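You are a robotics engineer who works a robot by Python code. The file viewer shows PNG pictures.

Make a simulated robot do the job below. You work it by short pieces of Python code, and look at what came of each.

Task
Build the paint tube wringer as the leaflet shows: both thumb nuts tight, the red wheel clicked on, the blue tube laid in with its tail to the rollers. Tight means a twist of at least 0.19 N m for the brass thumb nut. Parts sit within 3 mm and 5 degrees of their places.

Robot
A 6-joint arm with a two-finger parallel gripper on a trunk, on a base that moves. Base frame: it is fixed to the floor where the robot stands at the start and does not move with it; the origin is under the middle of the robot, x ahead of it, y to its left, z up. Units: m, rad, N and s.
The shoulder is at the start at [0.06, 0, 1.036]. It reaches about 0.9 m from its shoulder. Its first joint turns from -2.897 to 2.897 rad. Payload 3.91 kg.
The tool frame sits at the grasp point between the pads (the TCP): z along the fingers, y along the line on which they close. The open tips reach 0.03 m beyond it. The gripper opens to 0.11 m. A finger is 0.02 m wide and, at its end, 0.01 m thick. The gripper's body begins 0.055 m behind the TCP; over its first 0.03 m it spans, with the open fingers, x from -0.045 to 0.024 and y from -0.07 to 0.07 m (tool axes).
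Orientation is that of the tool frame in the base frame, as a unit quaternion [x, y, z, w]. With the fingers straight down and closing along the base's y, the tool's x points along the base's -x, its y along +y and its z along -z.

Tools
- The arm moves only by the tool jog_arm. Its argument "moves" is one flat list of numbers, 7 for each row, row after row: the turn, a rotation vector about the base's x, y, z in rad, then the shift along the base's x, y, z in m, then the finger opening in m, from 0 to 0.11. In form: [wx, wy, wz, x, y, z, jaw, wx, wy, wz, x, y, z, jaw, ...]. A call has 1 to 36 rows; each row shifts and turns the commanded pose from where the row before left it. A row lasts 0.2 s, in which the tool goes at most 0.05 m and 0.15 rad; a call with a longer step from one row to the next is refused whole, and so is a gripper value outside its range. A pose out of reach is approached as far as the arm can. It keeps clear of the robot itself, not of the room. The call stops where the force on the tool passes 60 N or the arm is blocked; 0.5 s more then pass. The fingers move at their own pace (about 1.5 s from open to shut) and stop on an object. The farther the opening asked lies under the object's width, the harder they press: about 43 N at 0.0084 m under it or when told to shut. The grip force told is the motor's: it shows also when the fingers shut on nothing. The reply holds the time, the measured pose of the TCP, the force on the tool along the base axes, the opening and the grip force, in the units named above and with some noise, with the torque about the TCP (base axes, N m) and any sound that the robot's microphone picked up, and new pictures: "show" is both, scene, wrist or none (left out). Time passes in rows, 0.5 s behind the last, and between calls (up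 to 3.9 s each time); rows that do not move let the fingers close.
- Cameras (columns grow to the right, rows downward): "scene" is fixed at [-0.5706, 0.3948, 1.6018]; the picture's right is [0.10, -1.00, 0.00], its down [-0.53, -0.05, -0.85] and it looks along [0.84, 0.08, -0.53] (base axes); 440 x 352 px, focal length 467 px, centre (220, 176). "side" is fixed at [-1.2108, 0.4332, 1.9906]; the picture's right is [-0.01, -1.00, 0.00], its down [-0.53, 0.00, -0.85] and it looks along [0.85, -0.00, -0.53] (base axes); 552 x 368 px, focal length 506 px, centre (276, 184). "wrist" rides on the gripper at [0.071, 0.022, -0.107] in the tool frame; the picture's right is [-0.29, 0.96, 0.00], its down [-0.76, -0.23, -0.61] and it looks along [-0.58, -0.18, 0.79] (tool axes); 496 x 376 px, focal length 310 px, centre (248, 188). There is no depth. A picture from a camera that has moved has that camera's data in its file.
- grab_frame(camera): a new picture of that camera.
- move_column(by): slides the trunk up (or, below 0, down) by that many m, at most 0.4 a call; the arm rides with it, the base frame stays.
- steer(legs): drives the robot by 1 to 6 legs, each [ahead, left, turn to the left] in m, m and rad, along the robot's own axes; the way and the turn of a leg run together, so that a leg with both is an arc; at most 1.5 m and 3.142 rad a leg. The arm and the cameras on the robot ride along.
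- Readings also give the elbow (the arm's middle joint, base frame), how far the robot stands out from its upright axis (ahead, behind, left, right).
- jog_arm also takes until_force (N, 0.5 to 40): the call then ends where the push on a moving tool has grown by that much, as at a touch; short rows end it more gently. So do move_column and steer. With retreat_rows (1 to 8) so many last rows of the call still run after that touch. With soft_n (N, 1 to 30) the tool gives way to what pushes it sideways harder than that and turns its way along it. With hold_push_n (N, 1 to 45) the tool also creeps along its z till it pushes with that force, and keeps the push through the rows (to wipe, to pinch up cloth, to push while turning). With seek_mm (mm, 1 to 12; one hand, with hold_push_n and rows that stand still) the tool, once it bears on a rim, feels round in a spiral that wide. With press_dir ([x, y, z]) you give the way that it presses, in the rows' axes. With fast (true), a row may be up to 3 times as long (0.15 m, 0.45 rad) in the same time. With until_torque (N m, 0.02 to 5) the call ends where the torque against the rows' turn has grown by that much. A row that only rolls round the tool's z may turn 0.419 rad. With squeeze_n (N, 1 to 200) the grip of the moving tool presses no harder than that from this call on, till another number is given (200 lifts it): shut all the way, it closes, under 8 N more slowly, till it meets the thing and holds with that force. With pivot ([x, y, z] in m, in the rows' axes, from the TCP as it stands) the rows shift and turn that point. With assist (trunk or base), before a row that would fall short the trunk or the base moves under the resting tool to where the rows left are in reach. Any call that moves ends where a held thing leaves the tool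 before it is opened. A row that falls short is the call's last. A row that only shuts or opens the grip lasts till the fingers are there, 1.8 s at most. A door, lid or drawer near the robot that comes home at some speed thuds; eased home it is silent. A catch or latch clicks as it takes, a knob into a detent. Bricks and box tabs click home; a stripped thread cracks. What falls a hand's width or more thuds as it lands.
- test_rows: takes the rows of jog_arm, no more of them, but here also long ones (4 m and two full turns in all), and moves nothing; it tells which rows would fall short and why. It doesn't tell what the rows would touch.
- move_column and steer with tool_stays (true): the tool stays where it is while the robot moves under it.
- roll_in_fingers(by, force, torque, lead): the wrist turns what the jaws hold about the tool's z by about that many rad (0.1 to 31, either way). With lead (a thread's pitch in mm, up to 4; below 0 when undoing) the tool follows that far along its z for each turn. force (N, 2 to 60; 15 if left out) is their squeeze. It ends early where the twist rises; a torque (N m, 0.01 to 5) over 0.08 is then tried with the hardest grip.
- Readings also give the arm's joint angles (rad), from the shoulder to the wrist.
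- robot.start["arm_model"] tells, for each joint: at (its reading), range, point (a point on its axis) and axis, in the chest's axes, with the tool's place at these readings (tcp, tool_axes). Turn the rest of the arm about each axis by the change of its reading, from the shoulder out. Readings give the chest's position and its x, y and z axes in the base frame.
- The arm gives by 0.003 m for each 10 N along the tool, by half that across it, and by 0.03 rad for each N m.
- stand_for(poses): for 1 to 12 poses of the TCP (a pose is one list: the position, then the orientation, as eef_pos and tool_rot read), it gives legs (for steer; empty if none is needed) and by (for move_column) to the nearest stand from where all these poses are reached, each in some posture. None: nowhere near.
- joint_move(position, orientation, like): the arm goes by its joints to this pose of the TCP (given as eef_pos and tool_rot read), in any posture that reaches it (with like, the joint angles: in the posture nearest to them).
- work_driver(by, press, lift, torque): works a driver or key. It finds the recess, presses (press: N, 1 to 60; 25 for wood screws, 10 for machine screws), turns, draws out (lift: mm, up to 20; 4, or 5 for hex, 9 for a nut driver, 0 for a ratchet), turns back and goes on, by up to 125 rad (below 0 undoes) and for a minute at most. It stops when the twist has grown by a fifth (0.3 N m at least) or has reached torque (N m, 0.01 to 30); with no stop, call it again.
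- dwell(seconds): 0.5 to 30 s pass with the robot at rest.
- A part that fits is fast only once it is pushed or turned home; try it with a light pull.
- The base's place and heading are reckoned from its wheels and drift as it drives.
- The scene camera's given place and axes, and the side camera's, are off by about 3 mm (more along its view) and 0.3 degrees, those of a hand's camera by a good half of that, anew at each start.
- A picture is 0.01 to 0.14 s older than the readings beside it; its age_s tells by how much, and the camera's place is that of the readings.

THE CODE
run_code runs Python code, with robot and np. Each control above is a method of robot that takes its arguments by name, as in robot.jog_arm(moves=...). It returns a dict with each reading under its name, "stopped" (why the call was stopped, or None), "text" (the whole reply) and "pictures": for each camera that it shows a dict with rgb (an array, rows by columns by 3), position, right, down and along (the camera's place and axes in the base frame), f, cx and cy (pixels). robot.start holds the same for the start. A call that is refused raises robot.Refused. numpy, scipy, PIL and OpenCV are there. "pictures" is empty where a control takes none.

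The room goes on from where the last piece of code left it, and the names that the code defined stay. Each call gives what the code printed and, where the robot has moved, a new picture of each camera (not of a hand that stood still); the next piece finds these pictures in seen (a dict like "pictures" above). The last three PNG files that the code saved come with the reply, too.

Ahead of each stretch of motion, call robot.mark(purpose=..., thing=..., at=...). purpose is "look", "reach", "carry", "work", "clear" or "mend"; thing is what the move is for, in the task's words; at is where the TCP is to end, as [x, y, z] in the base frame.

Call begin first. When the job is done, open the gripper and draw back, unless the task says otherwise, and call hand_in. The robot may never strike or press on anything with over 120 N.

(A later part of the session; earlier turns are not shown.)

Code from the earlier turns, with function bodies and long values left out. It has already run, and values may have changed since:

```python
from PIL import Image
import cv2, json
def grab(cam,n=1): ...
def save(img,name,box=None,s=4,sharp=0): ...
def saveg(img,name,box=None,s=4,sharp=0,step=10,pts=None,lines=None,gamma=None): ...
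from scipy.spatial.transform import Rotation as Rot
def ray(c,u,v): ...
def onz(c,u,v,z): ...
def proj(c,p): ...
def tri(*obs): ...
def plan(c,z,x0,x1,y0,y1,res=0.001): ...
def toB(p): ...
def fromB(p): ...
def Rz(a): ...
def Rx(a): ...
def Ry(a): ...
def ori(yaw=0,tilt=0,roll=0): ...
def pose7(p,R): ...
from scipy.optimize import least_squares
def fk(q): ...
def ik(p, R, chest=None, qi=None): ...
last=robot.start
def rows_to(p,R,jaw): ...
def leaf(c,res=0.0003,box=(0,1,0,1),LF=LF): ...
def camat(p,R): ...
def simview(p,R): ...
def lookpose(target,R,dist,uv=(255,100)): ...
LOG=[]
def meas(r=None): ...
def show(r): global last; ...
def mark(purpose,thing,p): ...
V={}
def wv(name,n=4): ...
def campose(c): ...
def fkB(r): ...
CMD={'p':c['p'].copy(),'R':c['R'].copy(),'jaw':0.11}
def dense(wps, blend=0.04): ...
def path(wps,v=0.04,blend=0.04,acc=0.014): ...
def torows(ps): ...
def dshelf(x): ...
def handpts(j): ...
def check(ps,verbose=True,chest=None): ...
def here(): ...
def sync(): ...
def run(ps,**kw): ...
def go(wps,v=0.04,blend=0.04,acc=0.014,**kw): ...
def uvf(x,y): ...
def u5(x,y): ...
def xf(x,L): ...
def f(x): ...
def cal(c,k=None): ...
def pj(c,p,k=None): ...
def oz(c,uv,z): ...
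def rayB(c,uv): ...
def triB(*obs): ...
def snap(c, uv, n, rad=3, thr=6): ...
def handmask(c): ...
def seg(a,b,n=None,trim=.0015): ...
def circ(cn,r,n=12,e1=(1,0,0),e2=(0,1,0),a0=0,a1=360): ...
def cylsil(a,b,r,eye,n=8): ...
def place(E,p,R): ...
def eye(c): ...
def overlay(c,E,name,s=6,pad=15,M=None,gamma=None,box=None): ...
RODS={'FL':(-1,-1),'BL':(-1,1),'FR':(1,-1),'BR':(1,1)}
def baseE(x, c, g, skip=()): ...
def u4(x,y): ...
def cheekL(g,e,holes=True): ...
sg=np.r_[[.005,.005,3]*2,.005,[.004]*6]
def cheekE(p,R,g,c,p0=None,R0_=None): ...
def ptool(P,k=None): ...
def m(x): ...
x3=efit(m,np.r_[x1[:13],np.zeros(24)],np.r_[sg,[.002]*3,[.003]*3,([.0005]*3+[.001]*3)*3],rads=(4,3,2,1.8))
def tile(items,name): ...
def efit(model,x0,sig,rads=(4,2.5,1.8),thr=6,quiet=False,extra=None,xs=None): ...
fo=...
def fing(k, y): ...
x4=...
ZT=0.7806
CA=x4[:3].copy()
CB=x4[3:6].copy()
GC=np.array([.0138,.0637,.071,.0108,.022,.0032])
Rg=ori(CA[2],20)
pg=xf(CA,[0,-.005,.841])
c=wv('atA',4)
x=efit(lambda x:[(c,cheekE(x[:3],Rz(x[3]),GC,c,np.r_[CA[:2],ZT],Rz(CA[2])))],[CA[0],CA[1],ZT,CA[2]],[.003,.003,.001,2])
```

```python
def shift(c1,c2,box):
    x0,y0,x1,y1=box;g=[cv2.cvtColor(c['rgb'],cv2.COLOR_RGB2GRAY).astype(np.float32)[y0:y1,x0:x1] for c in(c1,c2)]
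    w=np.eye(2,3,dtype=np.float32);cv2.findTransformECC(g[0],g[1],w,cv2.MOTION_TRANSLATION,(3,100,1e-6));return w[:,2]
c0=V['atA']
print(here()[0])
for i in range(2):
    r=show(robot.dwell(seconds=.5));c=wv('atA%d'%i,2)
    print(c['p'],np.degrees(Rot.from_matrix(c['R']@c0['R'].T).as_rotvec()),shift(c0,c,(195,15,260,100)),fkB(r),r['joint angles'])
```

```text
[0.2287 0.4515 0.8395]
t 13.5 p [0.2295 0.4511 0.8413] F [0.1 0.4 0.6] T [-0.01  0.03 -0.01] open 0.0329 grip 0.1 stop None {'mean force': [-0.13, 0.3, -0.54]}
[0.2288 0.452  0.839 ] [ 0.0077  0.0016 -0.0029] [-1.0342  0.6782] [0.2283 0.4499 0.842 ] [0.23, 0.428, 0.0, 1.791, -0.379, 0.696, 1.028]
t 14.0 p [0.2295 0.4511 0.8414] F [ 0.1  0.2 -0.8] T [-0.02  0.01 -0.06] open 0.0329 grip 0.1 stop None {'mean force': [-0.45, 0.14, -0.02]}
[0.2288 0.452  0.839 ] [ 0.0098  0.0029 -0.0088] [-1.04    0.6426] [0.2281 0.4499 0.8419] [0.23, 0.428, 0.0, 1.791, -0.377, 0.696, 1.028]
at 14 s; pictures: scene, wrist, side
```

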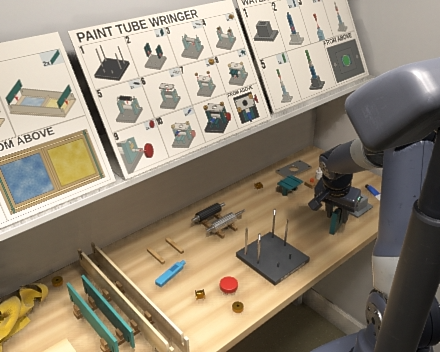

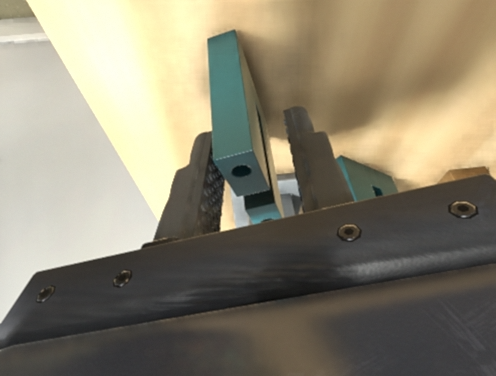

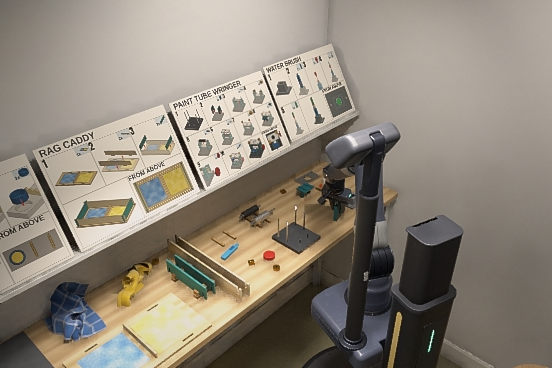

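```python
def cheekL(g,e,holes=True):
    t,w,h,sl,hs,hr=g;t/=2;w/=2;sl/=2;E=[]
    for j in(-1,1):
        E+=[seg((-t,j*w,h),(t,j*w,h),4),seg((-t,j*sl,h),(t,j*sl,h),4)]+[seg((i*t,j*sl,h),(i*t,j*w,h),6) for i in(-1,1)]
        if holes:E.append(circ((0,j*hs,h),hr,10))
    for i in(-1,1):
        for j in(-1,1):
            if i*e[0]>.011 or j*e[1]>.035: E.append(seg((i*t,j*w,0),(i*t,j*w,h),10))
        if i*e[0]>.014:E.append(seg((i*t,-w,0),(i*t,w,0),8))
        if i*e[1]>.04:E.append(seg((-t,i*w,0),(t,i*w,0),6))
    return np.vstack(E)
def rv(w): return Rot.from_rotvec(np.radians(w)).as_matrix()
c=V['atA1'];body=np.zeros((376,496),np.uint8);cv2.fillPoly(body,[np.array([(0,323),(35,263),(496,166),(496,376),(0,376)])],1);c['mask']=body
pts=[((1,-1,0),(207.2,38.7)),((-1,-1,0),(235.2,29.4)),((1,-1,1),(214.2,159.5)),((-1,-1,1),(252.5,149.5))]
s=least_squares(lambda y:np.concatenate([pj(c,y+Rz(CA[2])@(np.array(l)*[GC[0]/2,GC[1]/2,GC[2]]))-uv for l,uv in pts]),[CA[0],CA[1],ZT]);print(s.x,s.fun)
x=efit(lambda x:[(c,cheekE(x[:3],rv(x[3:6])@Rz(CA[2]),GC,c,np.r_[CA[:2],ZT],Rz(CA[2])))],np.r_[s.x,0,0,0],[.003,.003,.003,1,1,1])
overlay(c,cheekE(x[:3],rv(x[3:6])@Rz(CA[2]),GC,c),'a.png',5)
print('CA',CA,ZT)
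for r,v in zip([LOG[0],LOG[1],LOG[3],LOG[4],LOG[7]],['v1','leaf','base1','preA','atA1']):
    p,R=meas(r);print(v,(p-V[v]['p'])*1000,'tool',(p-V[v]['p'])@R*1000,np.degrees(Rot.from_matrix(V[v]['R'].T@R).as_rotvec()),'campos in tool',(toB(V[v]['position'])-p)@R*1000)
```

```text
[0.235  0.4518 0.7775] [ 0.0154  0.3039  0.4592 -0.0092 -0.736   0.0936  0.3752 -0.3012]
n 79 med res 0.28 
 x [ 0.2346  0.4517  0.7778 -0.1331  0.4084  0.0355] 
 sd [0.0001 0.0001 0.0002 0.0541 0.1068 0.0702]
CA [  0.2336   0.45   -76.1276] 0.7806
v1 [ 0.0008  0.8448 -0.4172] tool [-0.7985  0.2769  0.4162] [-0.0271 -0.0015  0.0997] campos in tool [  71.8339   21.6501 -107.4078]
leaf [-1.6481 -1.3933  0.915 ] tool [ 0.3451  2.0519 -1.0795] [-0.0361 -0.0491  0.1764] campos in tool [  70.6307   19.7969 -105.9675]
base1 [-1.1186  0.0372  0.9784] tool [ 0.0638  1.1174 -0.9784] [-0.0667  0.0773  0.0554] campos in tool [  71.1019   20.9384 -105.9   ]
preA [0.4537 0.1561 0.8554] tool [-0.7392  0.0396 -0.6433] [ 0.0544  0.0674 -0.1803] campos in tool [  71.7957   22.0824 -106.294 ]
atA1 [ 0.7736 -0.9443  2.4385] tool [-1.3336 -1.0972 -2.1105] [-0.017   0.0678 -0.0068] campos in tool [  72.4576   23.1374 -104.7988]
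at 14 s; pictures: a.png
```

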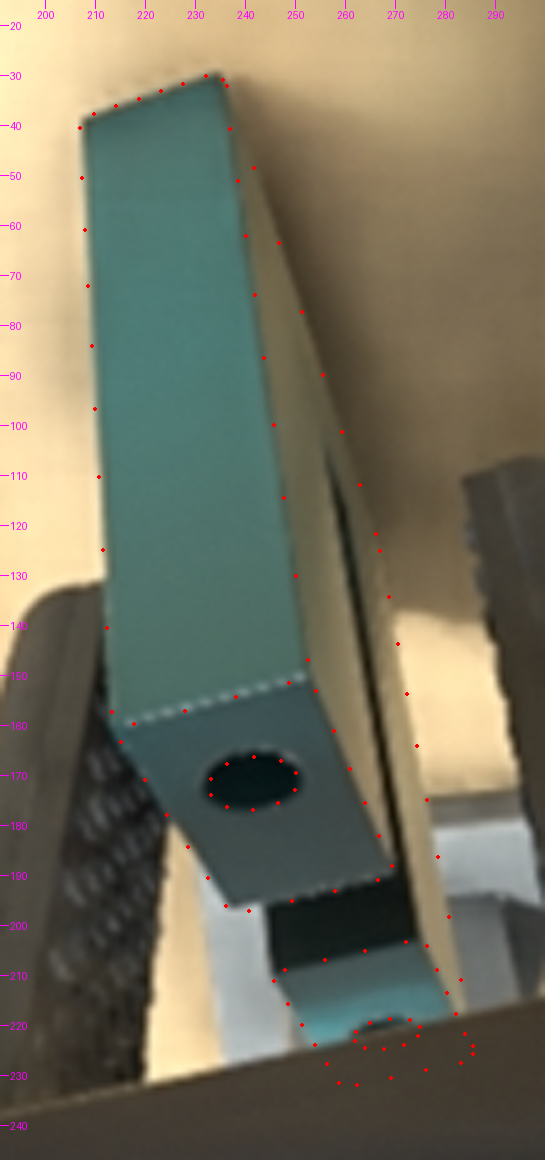

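```python
def blendpose(*prs):
    return np.mean([p for p,R in prs],0),Rot.from_matrix([R for p,R in prs]).mean().as_matrix()
def setpose(c,p,R):
    c.setdefault('raw',(c['p'],c['R']));c.update(camat(p,R));c['p'],c['R']=np.array(p),R
for r,v in zip([LOG[0],LOG[1],LOG[3],LOG[4],LOG[7]],['v1','leaf','base1','preA','atA1']):
    c=V[v];setpose(c,*blendpose(meas(r),meas(r),(c['p'],c['R'])))
VS=('v1','base1','preA','atA1')
def m(x):
    out=[]
    for xx,x00,vs in((x[0:3],CA,VS),(x[3:6],CB,VS[:2])):
        for v in vs:
            i=VS.index(v)
            out.append((V[v],cheekE(np.array([xx[0],xx[1],x[6]]),Rz(xx[2]),x[7:13],V[v],np.r_[x00[:2],ZT],Rz(x00[2])),x[13:19]+x[19+6*i:25+6*i]))
    return out
xs=np.r_[x4[:19],np.zeros(24),x4[-4:]];xs[0]+=.001;xs[1]+=.0004
x5=efit(m,np.r_[x4[:13],np.zeros(30),.03,.0095,0,.0467],np.r_[sg,[.002]*3,[.003]*3,([.0005]*3+[.001]*3)*4,.001,.001,.002,.001],rads=(4,3,2.5,1.8),extra=lambda x:fing(x[13:19],x[-4:]),xs=xs)
print(x5[19:43].reshape(4,6)*1000, x5[7:13]*1000)
```

```text
n 557 med res 0.14 
 x [  0.2334   0.4502 -76.016    0.3257   0.5415 -35.8677   0.781    0.0135   0.0632   0.071    0.0108   0.0219   0.0032   0.0001  -0.0031  -0.0004   0.0012
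   0.0004   0.0003  -0.0005   0.0002  -0.0001   0.0006   0.0015  -0.0002   0.0001  -0.0002  -0.0001   0.0006   0.0014   0.0004  -0.0002   0.0002   0.0003
  -0.0008  -0.0032  -0.0005   0.0007  -0.0007  -0.0001  -0.0003  -0.0009   0.0008   0.0298   0.0096   0.001    0.0466] 
 sd [0.0006 0.0004 0.079  0.0008 0.0005 0.1497 0.0012 0.0001 0.0002 0.0003 0.0001 0.0001 0.     0.0005 0.0002 0.001  0.001  0.0014 0.0009 0.0005 0.0004 0.0005
 0.0009 0.0014 0.0008 0.0004 0.0005 0.0004 0.001  0.0013 0.0008 0.0004 0.0004 0.0004 0.001  0.002  0.0009 0.0005 0.0004 0.0004 0.0008 0.0012 0.001  0.0009
 0.0001 0.0003 0.0004]
[[-0.4999  0.1652 -0.0839  0.5923  1.544  -0.1622]
 [ 0.1213 -0.1841 -0.1464  0.601   1.4309  0.3766]
 [-0.1978  0.2245  0.3165 -0.8215 -3.2355 -0.4523]
 [ 0.7042 -0.705  -0.1372 -0.2596 -0.882   0.7849]] [13.5491 63.1665 70.9585 10.7566 21.9245  3.2261]
at 14 s; pictures: none, as the robot has not moved
```

```python
CAL=x5[13:19].copy();ZT=0.781;CA=x5[:3].copy();CB=x5[3:6].copy();GC=x5[7:13].copy()
c=V['base1']
bo={'FR':((1,-1,0),(231.7,105.8)),'BR':((1,1,0),(247.6,141.2)),'FL':((-1,-1,0),(328.5,68.5)),'BL':((-1,1,0),(338.2,109.4)),
'FRt':((1,-1,1),(227.2,147.8)),'BLt':((-1,1,1),(361.7,151.3)),'FLt':((-1,-1,2),(355.3,107.5)),'BRt':((1,1,2),(247.6,193.5))}
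po=[((1,0),u4(565,217)),((-1,0),u4(748,141)),((1,1),u4(563.5,237)),((-1,1),u4(756,157))]
for zb in(.791,.793,.795):
    def f(y):
        o=[pj(c,xf(y,[i*y[3],j*y[4],zb+(0,y[5],y[6])[k]]))-uv for (i,j,k),uv in bo.values()]
        o+=[pj(c,xf(y,[i*y[7],y[8],zb+k*y[9]]))-uv for (i,k),uv in po]
        return np.concatenate(o)
    s=least_squares(f,[.005,.51,0,.05,.022,.085,.095,.022,-.063,.016]);print(zb,s.x*[1e3,1e3,1,1e3,1e3,1e3,1e3,1e3,1e3,1e3],np.abs(s.fun).max())
    if zb==.793: y=s.x.copy()
xb=efit(lambda x:[(c,baseE(x[:4],c,x[4:]))],[y[0],y[1],y[2],.793,y[3],y[4],y[7],y[8],.064,.044,-.092,y[9]],[.002,.002,1,1e-6,.0005,.0001,.001,.0001,.003,.003,.003,.002],rads=(3,2,1.5))
overlay(c,baseE(xb[:4],c,xb[4:]),'a.png',6)
```

```text
0.791 [  8.2275 510.3039  -0.2754  50.8182  22.2712  85.5558  93.7531  22.3933 -65.2341  16.4676] 0.34347980720946225
0.793 [  8.142  509.4276  -0.2754  50.4866  22.1259  84.9975  93.1413  22.2471 -64.8084  16.3601] 0.343480182776716
0.795 [  8.0565 508.5514  -0.2754  50.1549  21.9805  84.4392  92.5295  22.101  -64.3827  16.2527] 0.3434797639466751
n 102 med res 0.16 
 x [ 0.0083  0.5099 -0.3416  0.793   0.0503  0.0221  0.0223 -0.0648  0.0649  0.0437 -0.0953  0.0153] 
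 sd [0.0001 0.0004 0.0578 0.     0.0002 0.0001 0.0002 0.0001 0.0001 0.0004 0.0004 0.0016]
at 14 s; pictures: a.png
```

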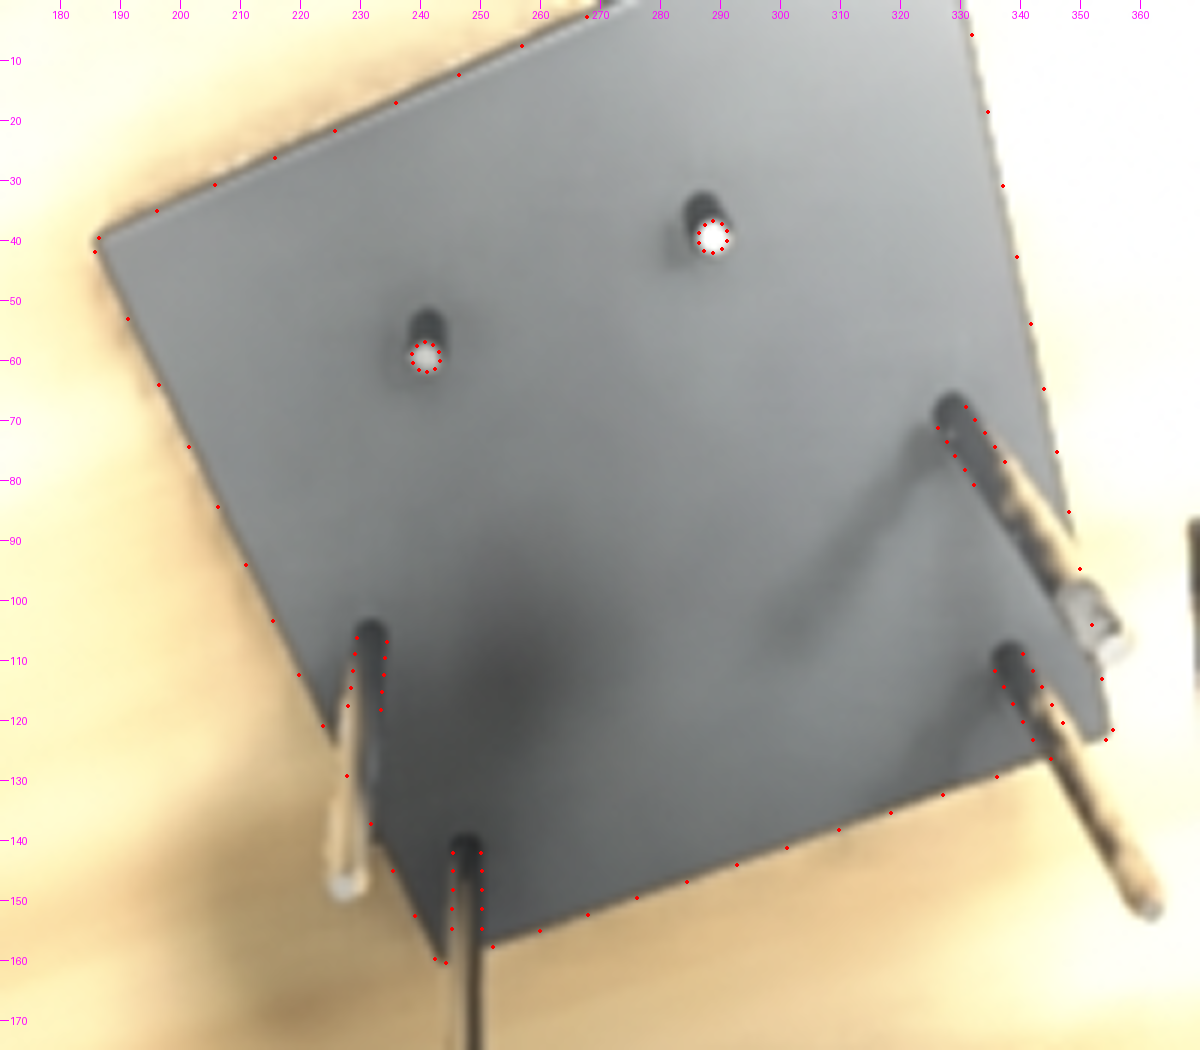

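```python
XB=np.array([.0082,.5095,-.3,.793]);GB=xb[4:].copy()
def est():
    p,R=blendpose(meas(),meas(),here());return .8*p+.2*fkB(last),R
def run(ps,settle=0,trust=.3,**kw):
    ps=list(ps)+[ps[-1]]*settle
    for i in range(0,len(ps),36):
        ch=ps[i:i+36]
        r=show(robot.jog_arm(moves=sum(torows(ch),[]),**kw))
        CMD['p'],CMD['R'],CMD['jaw']=ch[-1]
        if r['stopped']:break
    p,R=est();w=Rot.from_matrix(R@CMD['R'].T).as_rotvec()
    print('   est',p,'err mm',((p-CMD['p'])*1000).round(1),'rot deg',np.degrees(w).round(2))
    if r['stopped'] or any(k in kw for k in('hold_push_n','soft_n')): CMD['p'],CMD['R']=p,R
    elif settle: CMD['p']=CMD['p']+trust*(p-CMD['p']);CMD['R']=Rot.from_rotvec(w*.6).as_matrix()@CMD['R']
    return r
def show(r):
    global last
    if 'eef_pos' in r: last=r
    LOG.append(r)
    p,R=meas()
    extra={k:v for k,v in r.items() if k not in robot.start and not k.startswith('joints allow')}
    if 'mean force' in extra: extra['mean force']=toB(extra['mean force']).round(2).tolist()
    print('t',r.get('clock'),'p',p,'F',toB(r['force']).round(1),'T',toB(r['torque']).round(2),'open',r['opening'],'grip',r['grip_force'],'stop',r['stopped'],extra)
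    return r
def wv(name,n=4,cmd=True):
    c=grab('wrist',n); c.pop('ims'); c.pop('r'); c['opening']=last['opening']; V[name]=c
    c['p'],c['R']=campose(c);setpose(c,*((CMD['p'].copy(),CMD['R'].copy()) if cmd else est()))
    return c
def grip(sq,jaw=0.,**kw): return run([(CMD['p'],CMD['R'],jaw)],squeeze_n=sq,**kw)
def B(l): return xf(XB,l)+[0,0,XB[3]]
HELD={}
def hold(p,R): HELD['p']=(np.array(p)-CMD['p'])@CMD['R'];HELD['R']=CMD['R'].T@R
def tcpfor(p,R):
    Rt=R@HELD['R'].T;return np.array(p)-Rt@HELD['p'],Rt,None
def heldpose(p=None,R=None):
    p=CMD['p'] if p is None else p;R=CMD['R'] if R is None else R
    return p+R@HELD['p'],R@HELD['R']
CMD['p'],CMD['R']=est();print(CMD['p'])
grip(40)
hold([CA[0],CA[1],ZT],Rz(CA[2]));HELD['p'][1]=0
tg=tcpfor(B([-.0504,0,.106]),Rz(XB[2]))
mark('carry','side cheek',tcpfor(B([-.0504,0,0]),Rz(XB[2]))[0])
go([(CMD['p']+[0,0,.06],None,None),((0.14,0.47,.985),ori(-45,20),None),(tg[0]+[.01,0,.02],tg[1],None),tg],settle=2)
c=wv('hovA',6);c['mask']=body
p,R=heldpose()
overlay(c,np.vstack([cheekE(p,R,GC,c),baseE(XB,c,GB)]),'a.png',5)
```

```text
[0.229  0.4511 0.8408]
t 15.1 p [0.2284 0.4495 0.8416] F [ 0.1 -0.1  0.1] T [-0.02 -0.01 -0.01] open 0.0139 grip 42.9 stop None {'mean force': [-0.04, -0.27, 0.0]}
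   est [0.2284 0.4496 0.8413] err mm [-0.7 -1.5  0.5] rot deg [-0.08 -0.03 -0.04]
rows 15 shelf 0.058 wall 0.271 bench 0.0418 ikerr 0.0000 q5 0.73..1.01 q6 0.01..1.01 dq 0.23 qend [-0.34  0.1   0.    1.78 -0.    0.91  0.01]
t 18.7 p [-0.0425  0.5051  0.9594] F [ 0.3  0.6 -1.7] T [-0.02 -0.05  0.  ] open 0.0139 grip 43.2 stop None {'mean force': [-0.35, 0.22, -1.41]}
   est [-0.0426  0.505   0.9596] err mm [-0.5 -0.8  0.7] rot deg [-0.16 -0.09 -0.18]
at 19 s; pictures: scene, wrist, side, a.png
```

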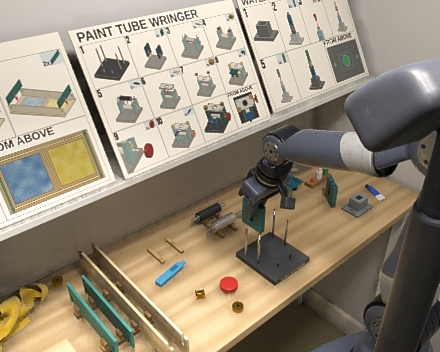

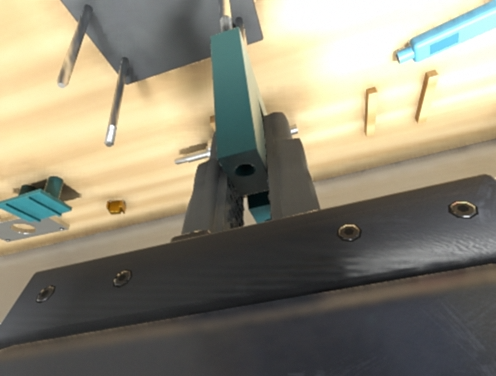

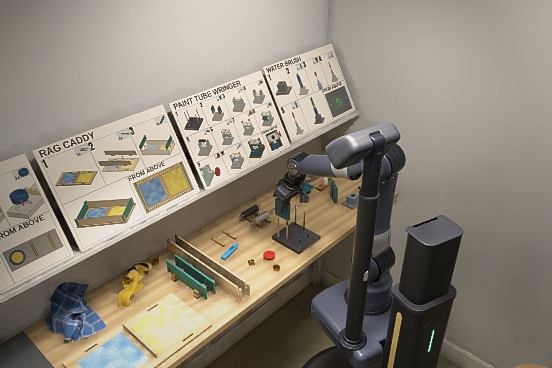

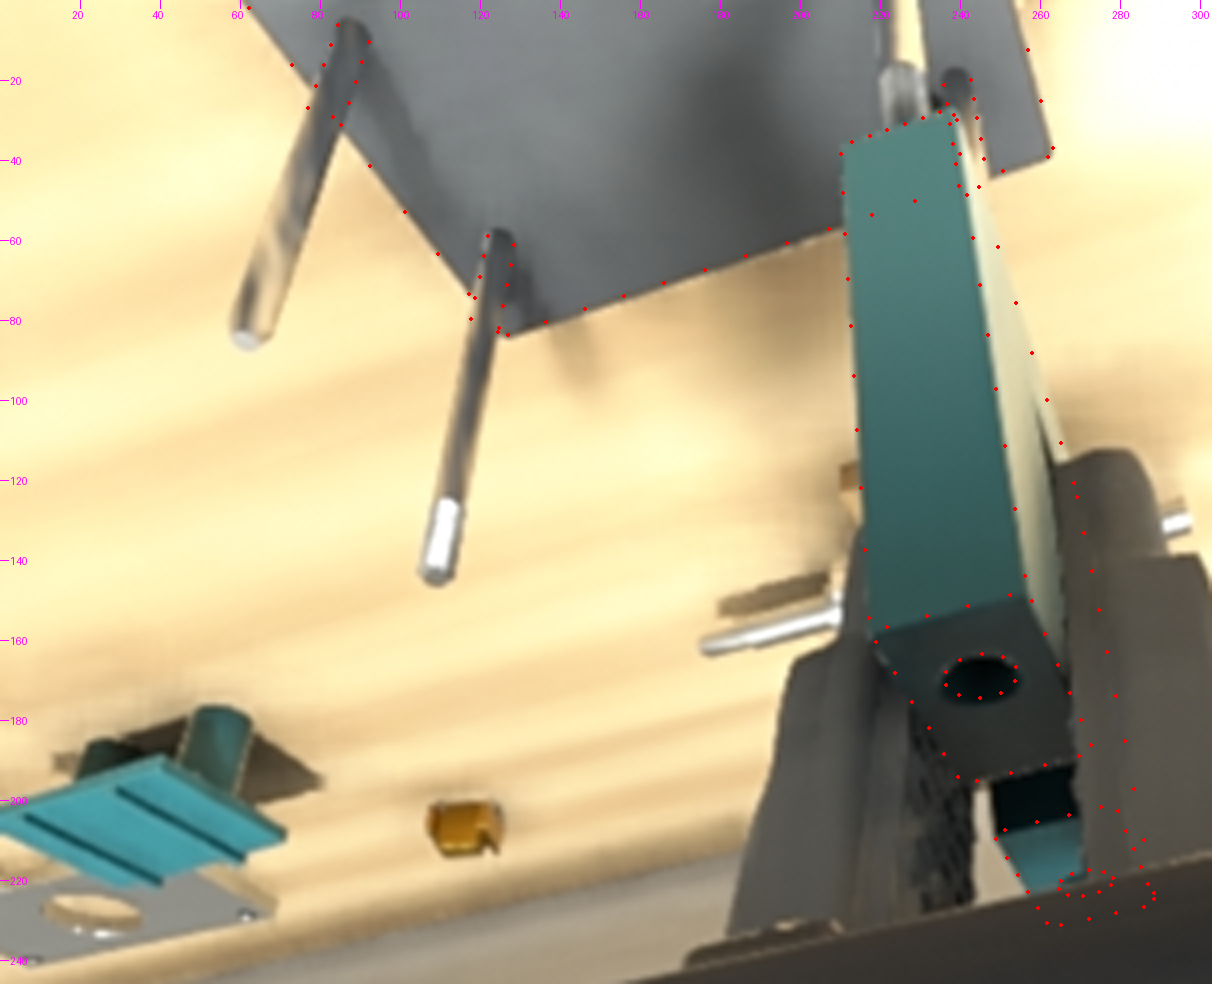

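```python
def masked(c,*polys,hand=False):
    d=dict(c);m=handmask(c) if hand else (body.copy() if 'R' in c else np.zeros(c['rgb'].shape[:2],np.uint8))
    for p in polys: cv2.fillPoly(m,[np.array(p,np.int32)],1)
    d['mask']=m;return d
def tipsE(x,c,names):
    R=Rz(x[2]);p=np.array([x[0],x[1],x[3]]);e=(eye(c)-p)@R;E=[]
    for n in names:
        i,j=RODS[n];th=n in('FL','BR')
        E.append(cylsil((i*.0504,j*.0221,.079 if th else .05),(i*.0504,j*.0221,.091 if th else .08),.003 if th else .0026,e,6))
    return place(np.vstack(E),p,R)
c=V['hovA']
c1=masked(c,[(262,112),(330,100),(330,240),(266,240)])
c2=masked(c,[(207,34),(242,24),(275,120),(210,140)],hand=True)
p0,R0h=heldpose()
x=efit(lambda x:[(c1,cheekE(x[:3],rv(x[3:6])@R0h,GC,c1,p0,R0h))],np.r_[p0,0,0,0],[.001,.001,.001,1,.3,.3],rads=(3,2,1.5))
xb=efit(lambda x:[(c2,np.vstack([baseE(x,c2,GB),tipsE(x,c2,('FL','BR','FR'))]))],XB,[.002,.002,.5,.002],rads=(3,2,1.5))
ph,Rh=x[:3],rv(x[3:6])@R0h
for j in(-1,1): print('hole',ph+Rh@[0,j*.022,0],'rod',xf(xb,[-.0504,j*.0221,xb[3]+.093]))
print(np.degrees(Rot.from_matrix(Rh).as_rotvec()))
overlay(c,np.vstack([cheekE(ph,Rh,GC,c),baseE(xb,c,GB),tipsE(xb,c,('FL','BR','FR'))]),'a.png',10,box=(190,0,280,80))
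```

```text
n 60 med res 0.17 
 x [-0.0427  0.5089  0.9001 -0.002   0.2598  0.156 ] 
 sd [0.0001 0.0001 0.0002 0.0939 0.0593 0.1039]
n 71 med res 0.31 
 x [ 0.0089  0.5101 -0.0109  0.7931] 
 sd [0.0001 0.0001 0.0825 0.0002]
hole [-0.0428  0.4869  0.9001] rod [-0.0415  0.488   0.8861]
hole [-0.0426  0.5309  0.9001] rod [-0.0415  0.5322  0.8861]
[-0.0986  0.2055 -0.2491]
at 19 s; pictures: a.png
```

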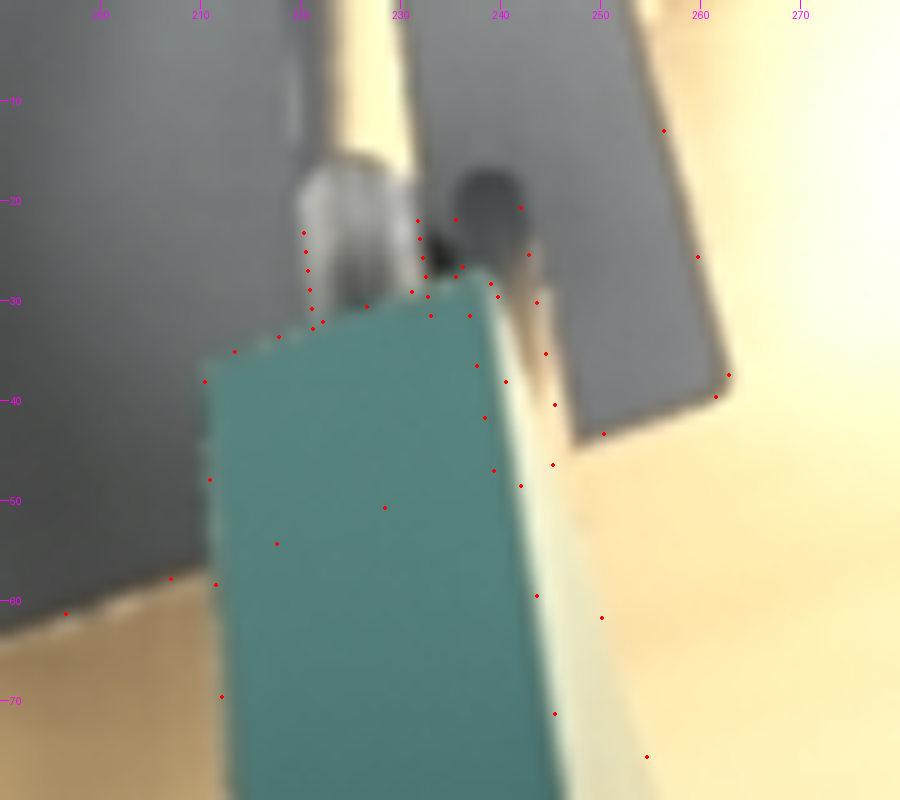

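```python
hold(ph,Rh)
XB=np.array([.0087,.5100,-.15,.793])
def Bx(x,l): return xf(x,l)+[0,0,x[3]]
Rb=Rz(-.15)
r=go([tcpfor(Bx(xb,[-.0504,0,.099]),Rb),tcpfor(Bx(xb,[-.0504,0,.070]),Rb)],v=.004,acc=.003,blend=.004,until_force=5,settle=2)
print(r['text']);print(heldpose()[0])
```

```text
rows 10 shelf 0.074 wall 0.278 bench 0.1094 ikerr 0.0000 q5 0.79..0.90 q6 0.01..0.02 dq 0.03 qend [-0.34  0.16 -0.    1.85 -0.01  0.79  0.01]
t 20.2 p [-0.0407  0.5078  0.9509] F [-0.2 -0.3  0.9] T [-0.07 -0.05 -0.01] open 0.0139 grip 42.9 stop stopped in row 5: the force on the tool changed by as much as was asked; the commanded pose now lies on the row's line, as far along as the tool got {'stopped in row 5': "the force on the tool changed by as much as was asked; the commanded pose now lies on the row's line, as far along as the tool got"}
   est [-0.0412  0.5076  0.9508] err mm [ 0.1  0.9 28.8] rot deg [-0.15  0.16 -0.15]
clock: 20.2
eef_pos: [0.3173, 0.3986, 0.9509]
tool_rot: [-0.388, 0.905, 0.069, 0.16]
force: [-0.3, -0.1, 0.9]
torque: [-0.08, 0.01, -0.01]
opening: 0.0139
grip_force: 42.9
joint angles: [-0.339, 0.117, 0.0, 1.789, -0.007, 0.887, 0.019]
elbow: [0.0611, 0.1213, 1.2822]
joints allow a turn about the tool's z of: [2.967, -2.967]
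trunk travel left (down, up): [-0.357, 0.233]
robot x, y, heading: [0.0011, 0.0858, 0.489]
stands out: [0.455, 0.296, 0.296, 0.296]
chest position: [-0.0029, 0.0851, 0.9172]
chest axes: [[0.8848, 0.466, -0.0002], [-0.466, 0.8848, -0.0006], [-0.0001, 0.0006, 1.0]]
stopped in row 5: the force on the tool changed by as much as was asked; the commanded pose now lies on the row's line, as far along as the tool got
[-0.0416  0.5109  0.8919]
at 20 s; pictures: scene, wrist, side
```

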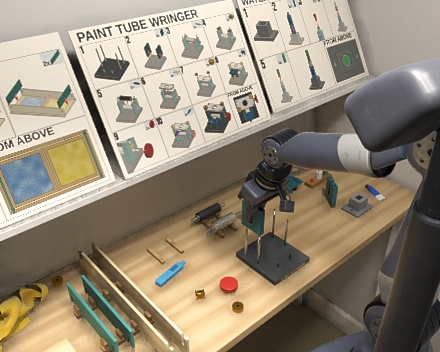

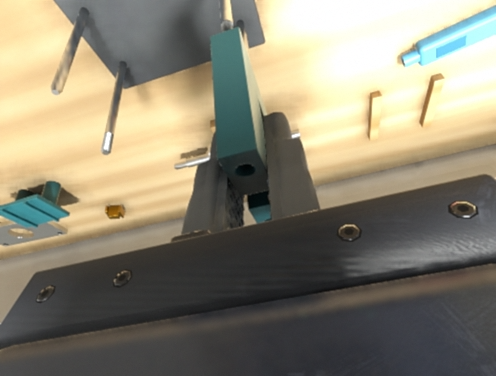

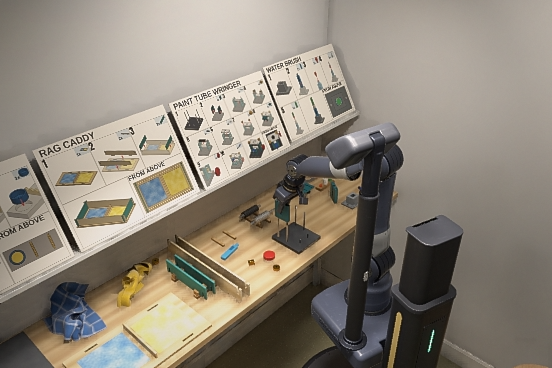

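```python
c=wv('hovA2',6);S2=grab('scene',6)
print(triB((V['base1'],(247.6,193.5)),(V['hovA'],(109,143.8))),triB((V['base1'],(227.2,147.8)),(V['hovA'],(61.5,85))))
p0,R0h=heldpose()
c1=masked(c,[(262,112),(330,100),(330,240),(266,240)])
c2=masked(c,[(207,34),(242,24),(275,120),(210,140)],hand=True)
x=efit(lambda x:[(c1,cheekE(x[:3],rv(x[3:6])@R0h,GC,c1,p0,R0h))],np.r_[p0,0,0,0],[.001,.001,.001,1,.3,.3],rads=(3,2,1.5))
xb=efit(lambda x:[(c2,np.vstack([baseE(x,c2,GB),tipsE(x,c2,('FL','BR','FR'))]))],XB,[.002,.002,.5,.002],rads=(3,2,1.5))
saveg(S2['rgb'],'a.png',(230,185,305,275),12)
tile([(c,(40,60,130,165),8,None),(c,(200,0,270,70),10,None)],'b.png')
```

```text
(array([0.0581, 0.5303, 0.8882]), [[0.16, 0.29], [-0.27, -0.3]]) (array([0.0583, 0.4869, 0.8793]), [[0.1, 0.24], [-0.27, -0.31]])
n 60 med res 0.18 
 x [-0.0416  0.5109  0.8918 -0.0526 -0.0337  0.0712] 
 sd [0.0001 0.0001 0.0002 0.0938 0.0604 0.1022]
n 68 med res 0.28 
 x [ 0.0083  0.5092 -0.4966  0.795 ] 
 sd [0.0001 0.0001 0.0922 0.0002]
at 20 s; pictures: a.png, b.png
```

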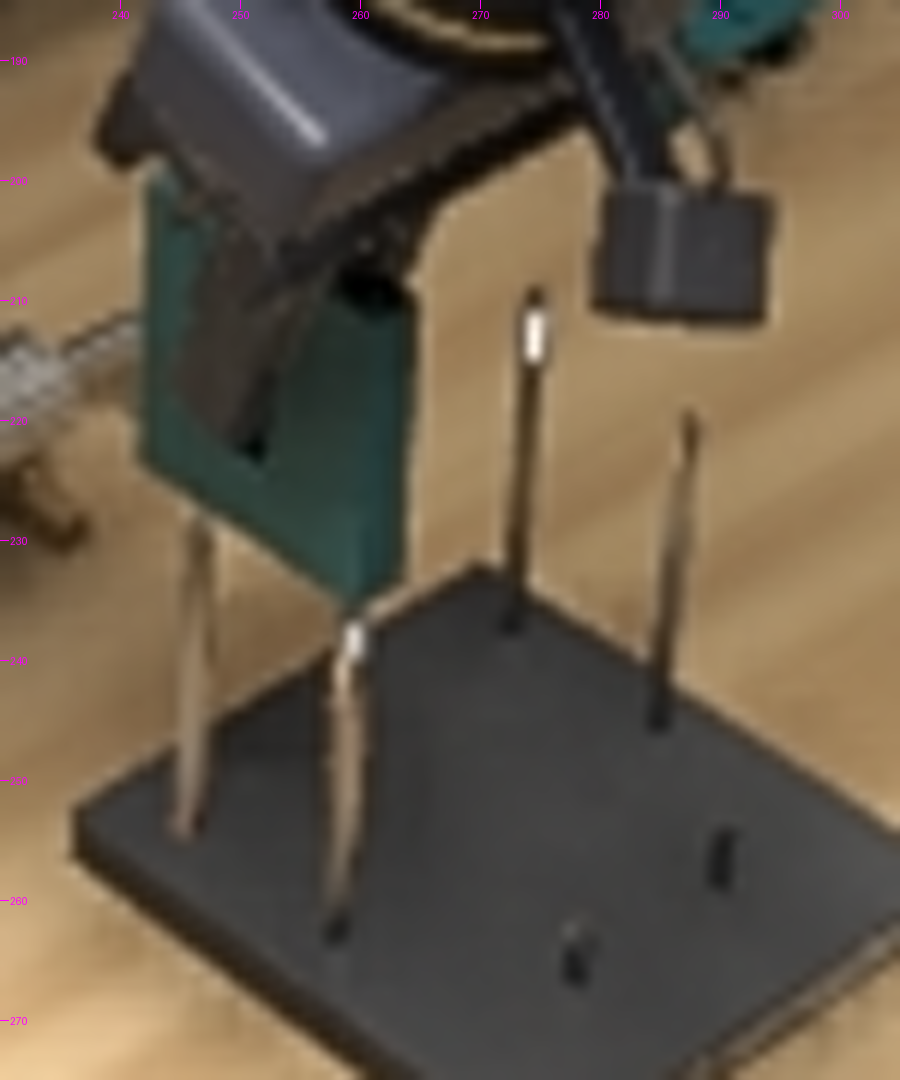

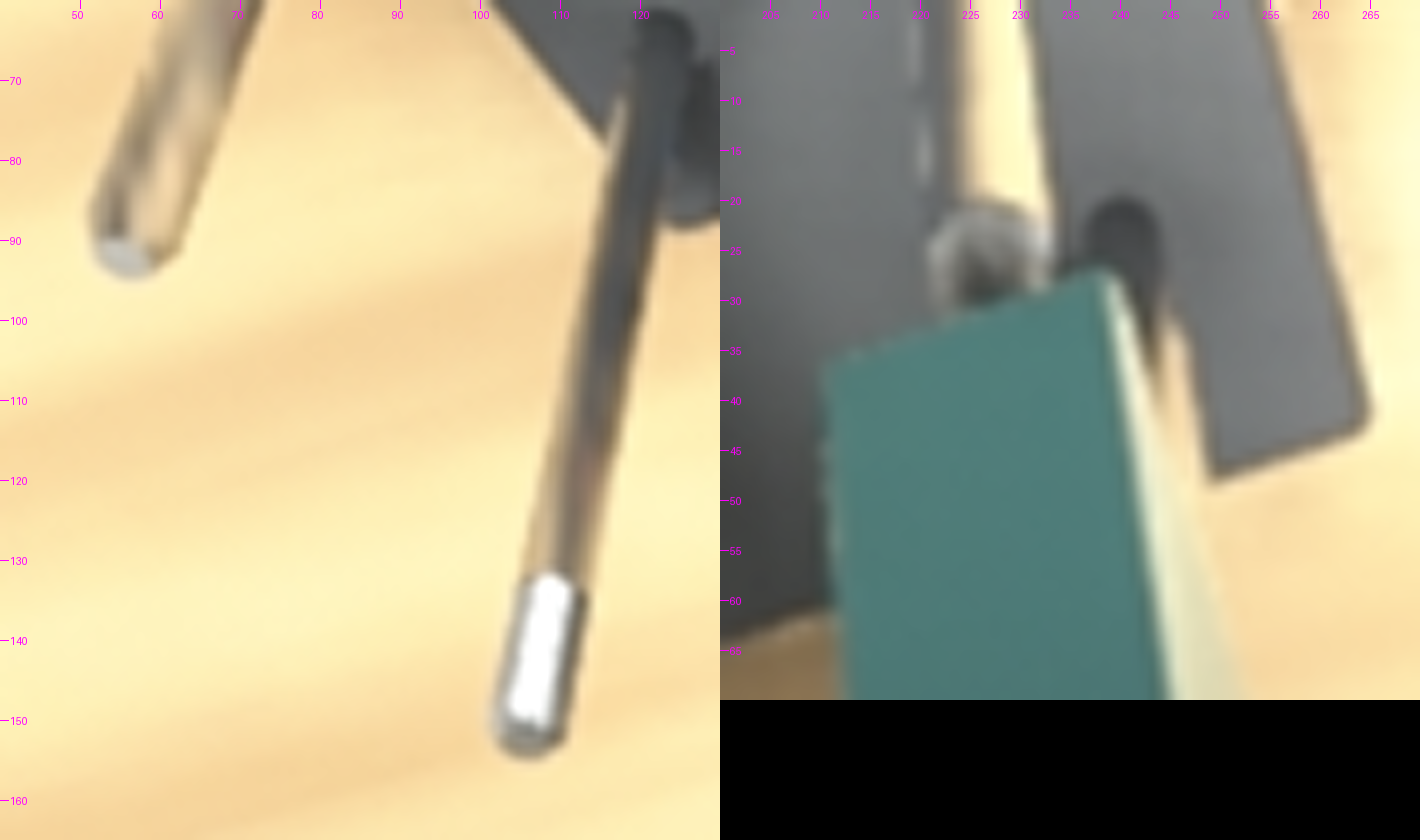

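```python
p=CMD['p'].copy();R=CMD['R']
ps=[(p+np.array([-.0005,-.0018,0])*k/4,R,0.) for k in(1,2,3,4,4,4)]
r=run(ps,hold_push_n=3,press_dir=[0,0,-1]);print(heldpose()[0])
```

```text
t 21.6 p [-0.0432  0.5056  0.9492] F [ 0.7 -0.9 -0.7] T [-0.16 -0.02  0.03] open 0.0139 grip 43.0 stop None {'mean force': [0.32, -0.46, 0.38]}
   est [-0.0431  0.5054  0.9493] err mm [-1.4 -0.4 -1.5] rot deg [-0.16 -0.04 -0.12]
[-0.0435  0.5085  0.8904]
at 22 s; pictures: scene, wrist, side
```

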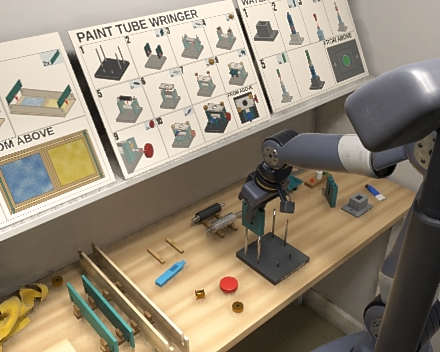

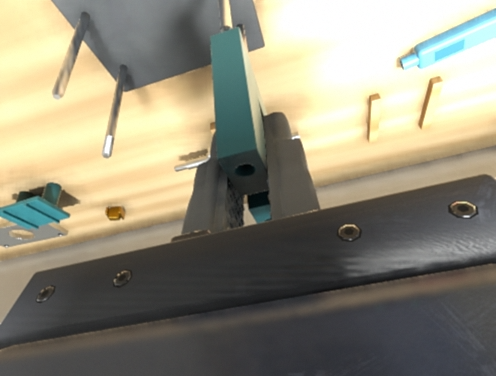

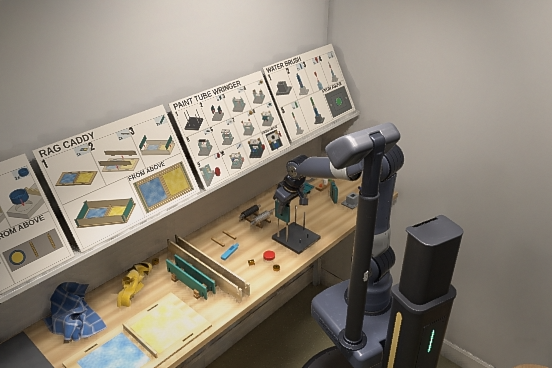

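```python
GB[0]=.0501;GB[1]=.022;GB[2]=.022;GB[3]=-.0644;GB[4]=.0645;GB[5]=.0438
def tipsE(x,c,names):
    R=Rz(x[2]);p=np.array([x[0],x[1],x[3]]);e=(eye(c)-p)@R;E=[]
    for n in names:
        i,j=RODS[n];th=n in('FL','BR')
        E.append(cylsil((i*.0501,j*.022,.079 if th else .05),(i*.0501,j*.022,.091 if th else .08),.003 if th else .0029,e,6))
    return place(np.vstack(E),p,R)
wv('hovA3',6)
cs=[masked(V[n],[(207,34),(242,24),(275,120),(210,140)],hand=True) for n in('hovA','hovA2','hovA3')]
def m(x):
    g=GB.copy();g[4:7]=x[16:19]
    return [(c2,np.vstack([baseE(x[4*i:4*i+4],c2,g),tipsE(x[4*i:4*i+4],c2,('FL','BR','FR'))])) for i,c2 in enumerate(cs+[V['base1']])]
x=efit(m,np.r_[[.0085,.5092,-.3,.7945]*4,GB[4:7]],np.r_[[.002,.002,.5,.002]*4,[.002]*3],rads=(3,2,1.5))
for i,c2 in enumerate(cs):
    p,R=heldpose(c2['p'],c2['R']);print('hole-rod',(p+R@[0,-.022,0]-Bx(x[4*i:4*i+4],[-.0501,-.022,.094]))*1000)
overlay(cs[2],m(x)[2][1],'a.png',6,box=(40,0,280,170))
```

```text
n 347 med res 0.20 
 x [ 0.0085  0.5095 -0.0577  0.7931  0.0085  0.5089 -0.2219  0.7944  0.0078  0.5086 -0.2615  0.7936  0.0083  0.5092 -0.4032  0.7932  0.0648  0.0445 -0.0957] 
 sd [0.0001 0.0001 0.0697 0.0003 0.0001 0.0001 0.08   0.0003 0.0002 0.0001 0.0918 0.0004 0.     0.0001 0.0527 0.0004 0.0001 0.0001 0.0001]
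hole-rod [-1.2449 -0.6869 13.0624]
hole-rod [-0.107   1.7982  3.5277]
hole-rod [-1.2887 -0.3517  2.9297]
at 22 s; pictures: a.png
```

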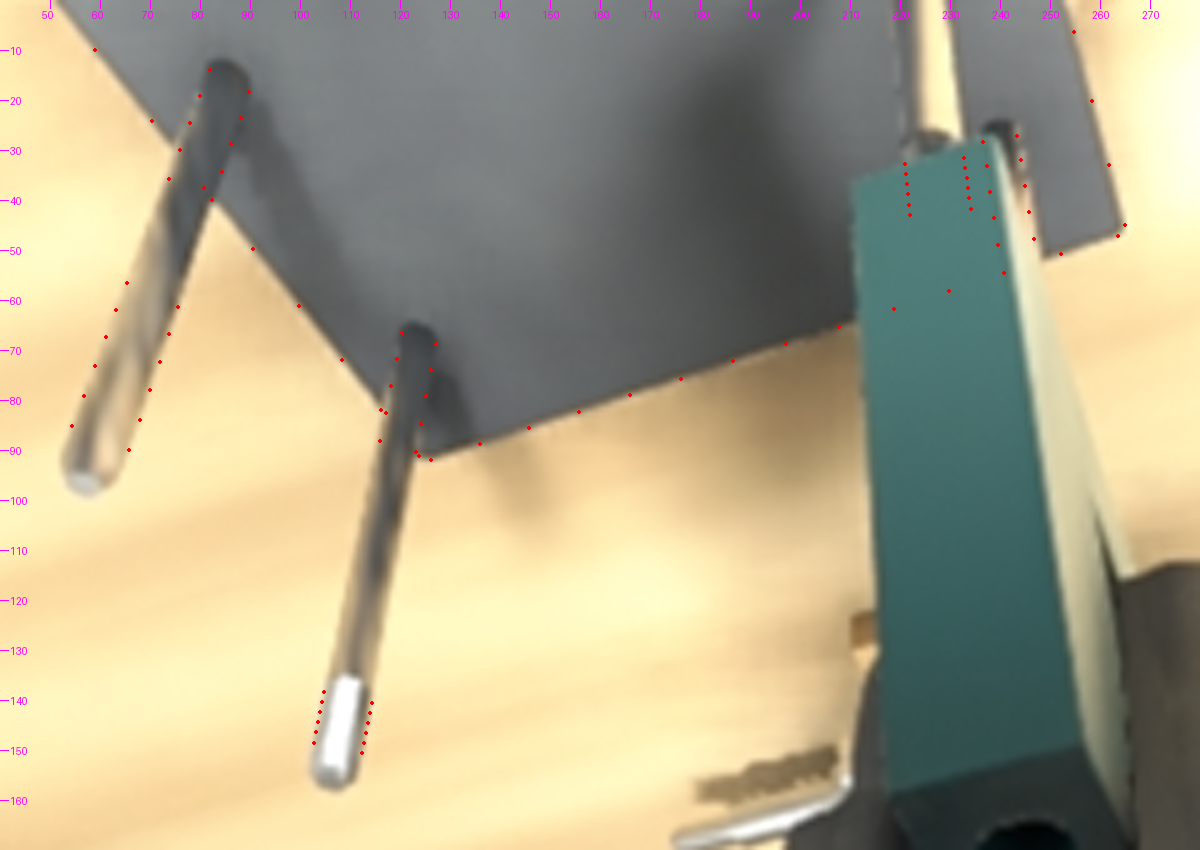

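```python
GB[4:7]=x[16:19]
p=CMD['p'].copy();R=CMD['R']
ps=[(p+np.array([.001,-.0008,0])*k/3,R,0.) for k in(1,2,3,3,3,3)]
r=run(ps,hold_push_n=4,press_dir=[0,0,-1]);print(heldpose()[0])
```

```text
t 23.3 p [-0.0417  0.5051  0.9426] F [-0.4 -0.1 -1.7] T [0.05 0.02 0.03] open 0.0139 grip 43.2 stop None {'mean force': [-0.12, -0.13, -1.54]}
   est [-0.0415  0.505   0.9426] err mm [ 0.6  0.4 -6.7] rot deg [0.14 0.08 0.08]
[-0.0419  0.5082  0.8836]
at 23 s; pictures: scene, wrist, side
```

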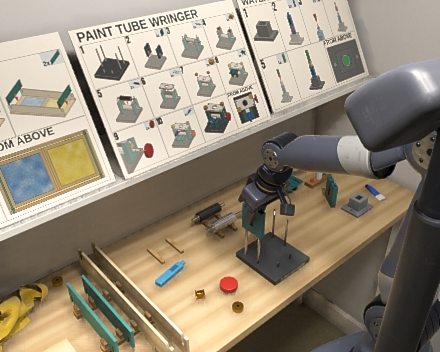

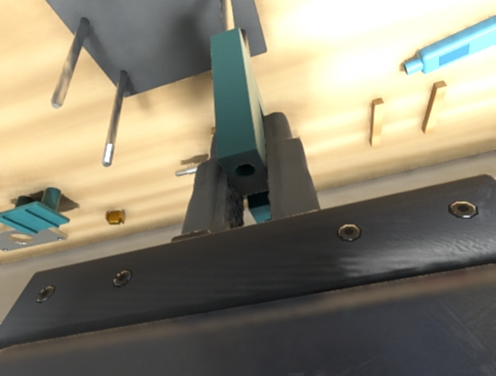

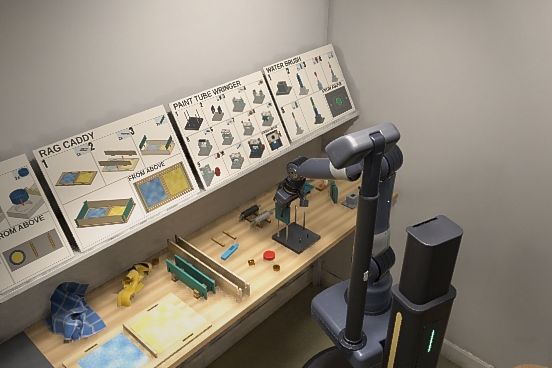

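```python
r=go([(CMD['p']+[0,0,-.093],None,None)],v=.005,acc=.005,until_force=8);print(heldpose()[0])
```

```text
rows 19 shelf 0.081 wall 0.279 bench 0.0370 ikerr 0.0000 q5 0.55..0.84 q6 0.02..0.02 dq 0.03 qend [-0.34  0.29 -0.    1.96 -0.01  0.55  0.02]
t 27.8 p [-0.0424  0.5051  0.8567] F [-1.3  0.4 -1.7] T [ 0.02 -0.02  0.02] open 0.0139 grip 42.6 stop stopped in row 19: the force on the tool changed by as much as was asked; the commanded pose now lies on the row's line, as far along as the tool got {'stopped in row 19': "the force on the tool changed by as much as was asked; the commanded pose now lies on the row's line, as far along as the tool got"}
   est [-0.0417  0.5046  0.8568] err mm [-0.2 -0.4  7.3] rot deg [ 0.1  -0.1   0.01]
[-0.042   0.508   0.7979]
at 28 s; pictures: scene, wrist, side
```

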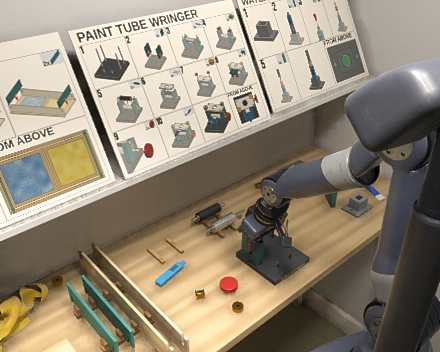

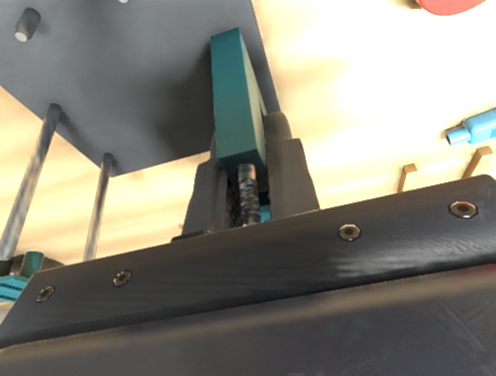

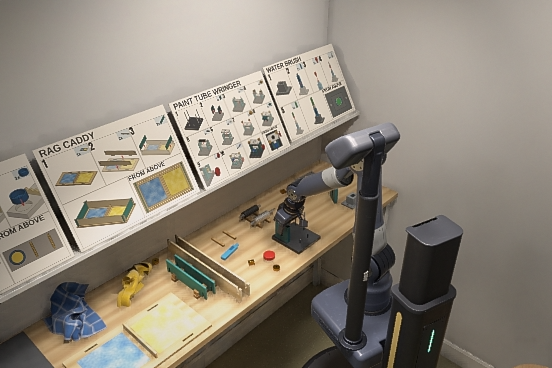

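```python
c=wv('seatA',6);PSEAT=(CMD['p'].copy(),CMD['R'].copy(),dict(HELD))
c3=masked(c,[(207,34),(242,24),(275,120),(210,140)],hand=True)
vs=cs+[V['base1'],c3]
def m(x):
    out=[]
    for i,c2 in enumerate(vs):
        g=x[4:12]
        out.append((c2,np.vstack([baseE(x[:4],c2,g,skip=('FL','BL') if i==4 else ())]+([tipsE(x[:4],c2,('FL','BR'))] if i<4 else [])),x[12:18]+x[18+6*i:24+6*i]))
    return out
x=efit(m,np.r_[.0085,.5092,-.3,.7945,GB,CAL,np.zeros(30),x5[-4:]],np.r_[.002,.002,.5,.004,[.001]*8,[.0007]*3,[.002]*3,([.0005]*3+[.0015]*3)*5,.001,.001,.002,.001],rads=(4,3,2,1.5),extra=lambda x:fing(x[12:18],x[-4:]))
print(x[:12]*1000);print(x[12:48].reshape(-1,6)*1000)
overlay(c3,m(x)[4][1],'a.png',4,box=(0,0,300,260))
```

```text
n 362 med res 0.16 
 x [ 0.0084  0.5088 -0.2201  0.794   0.0498  0.022   0.0222 -0.064   0.0648  0.0446 -0.0953  0.0166  0.0002 -0.0028 -0.0004  0.0031 -0.0001  0.0007  0.0001
  0.0005 -0.0009  0.0011  0.0006  0.0013  0.0001  0.0002  0.0004 -0.0005  0.0001  0.0003 -0.0001 -0.0003 -0.0001  0.0004 -0.0011  0.      0.      0.
 -0.0004  0.0003 -0.0004 -0.0009  0.0001 -0.0004  0.0012  0.001   0.0004 -0.0015  0.0297  0.0096  0.001   0.0466] 
 sd [0.0003 0.0006 0.0816 0.0008 0.0001 0.0001 0.0001 0.0002 0.0001 0.0002 0.0002 0.0003 0.0004 0.0002 0.0006 0.0011 0.0013 0.0009 0.0004 0.0004 0.0005 0.0012
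 0.0012 0.0013 0.0003 0.0003 0.0004 0.0011 0.0011 0.0011 0.0004 0.0004 0.0004 0.0012 0.0013 0.0011 0.0004 0.0003 0.0004 0.0011 0.0012 0.0012 0.0003 0.0004
 0.0005 0.0016 0.0013 0.0015 0.0008 0.0001 0.0003 0.0004]
[   8.4055  508.8054 -220.1026  794.0393   49.8347   22.0294   22.236   -63.9926   64.8445   44.6362  -95.2891   16.5868]
[[ 0.2017 -2.7847 -0.3679  3.1288 -0.059   0.6589]
 [ 0.0796  0.4757 -0.892   1.1465  0.6076  1.3123]
 [ 0.0715  0.1886  0.4339 -0.5036  0.0986  0.2982]
 [-0.1349 -0.2667 -0.0703  0.4155 -1.1451  0.0477]
 [ 0.0116  0.0114 -0.3986  0.2637 -0.3596 -0.9112]
 [ 0.0595 -0.3879  1.2025  0.9903  0.4153 -1.4993]]
at 28 s; pictures: a.png
```

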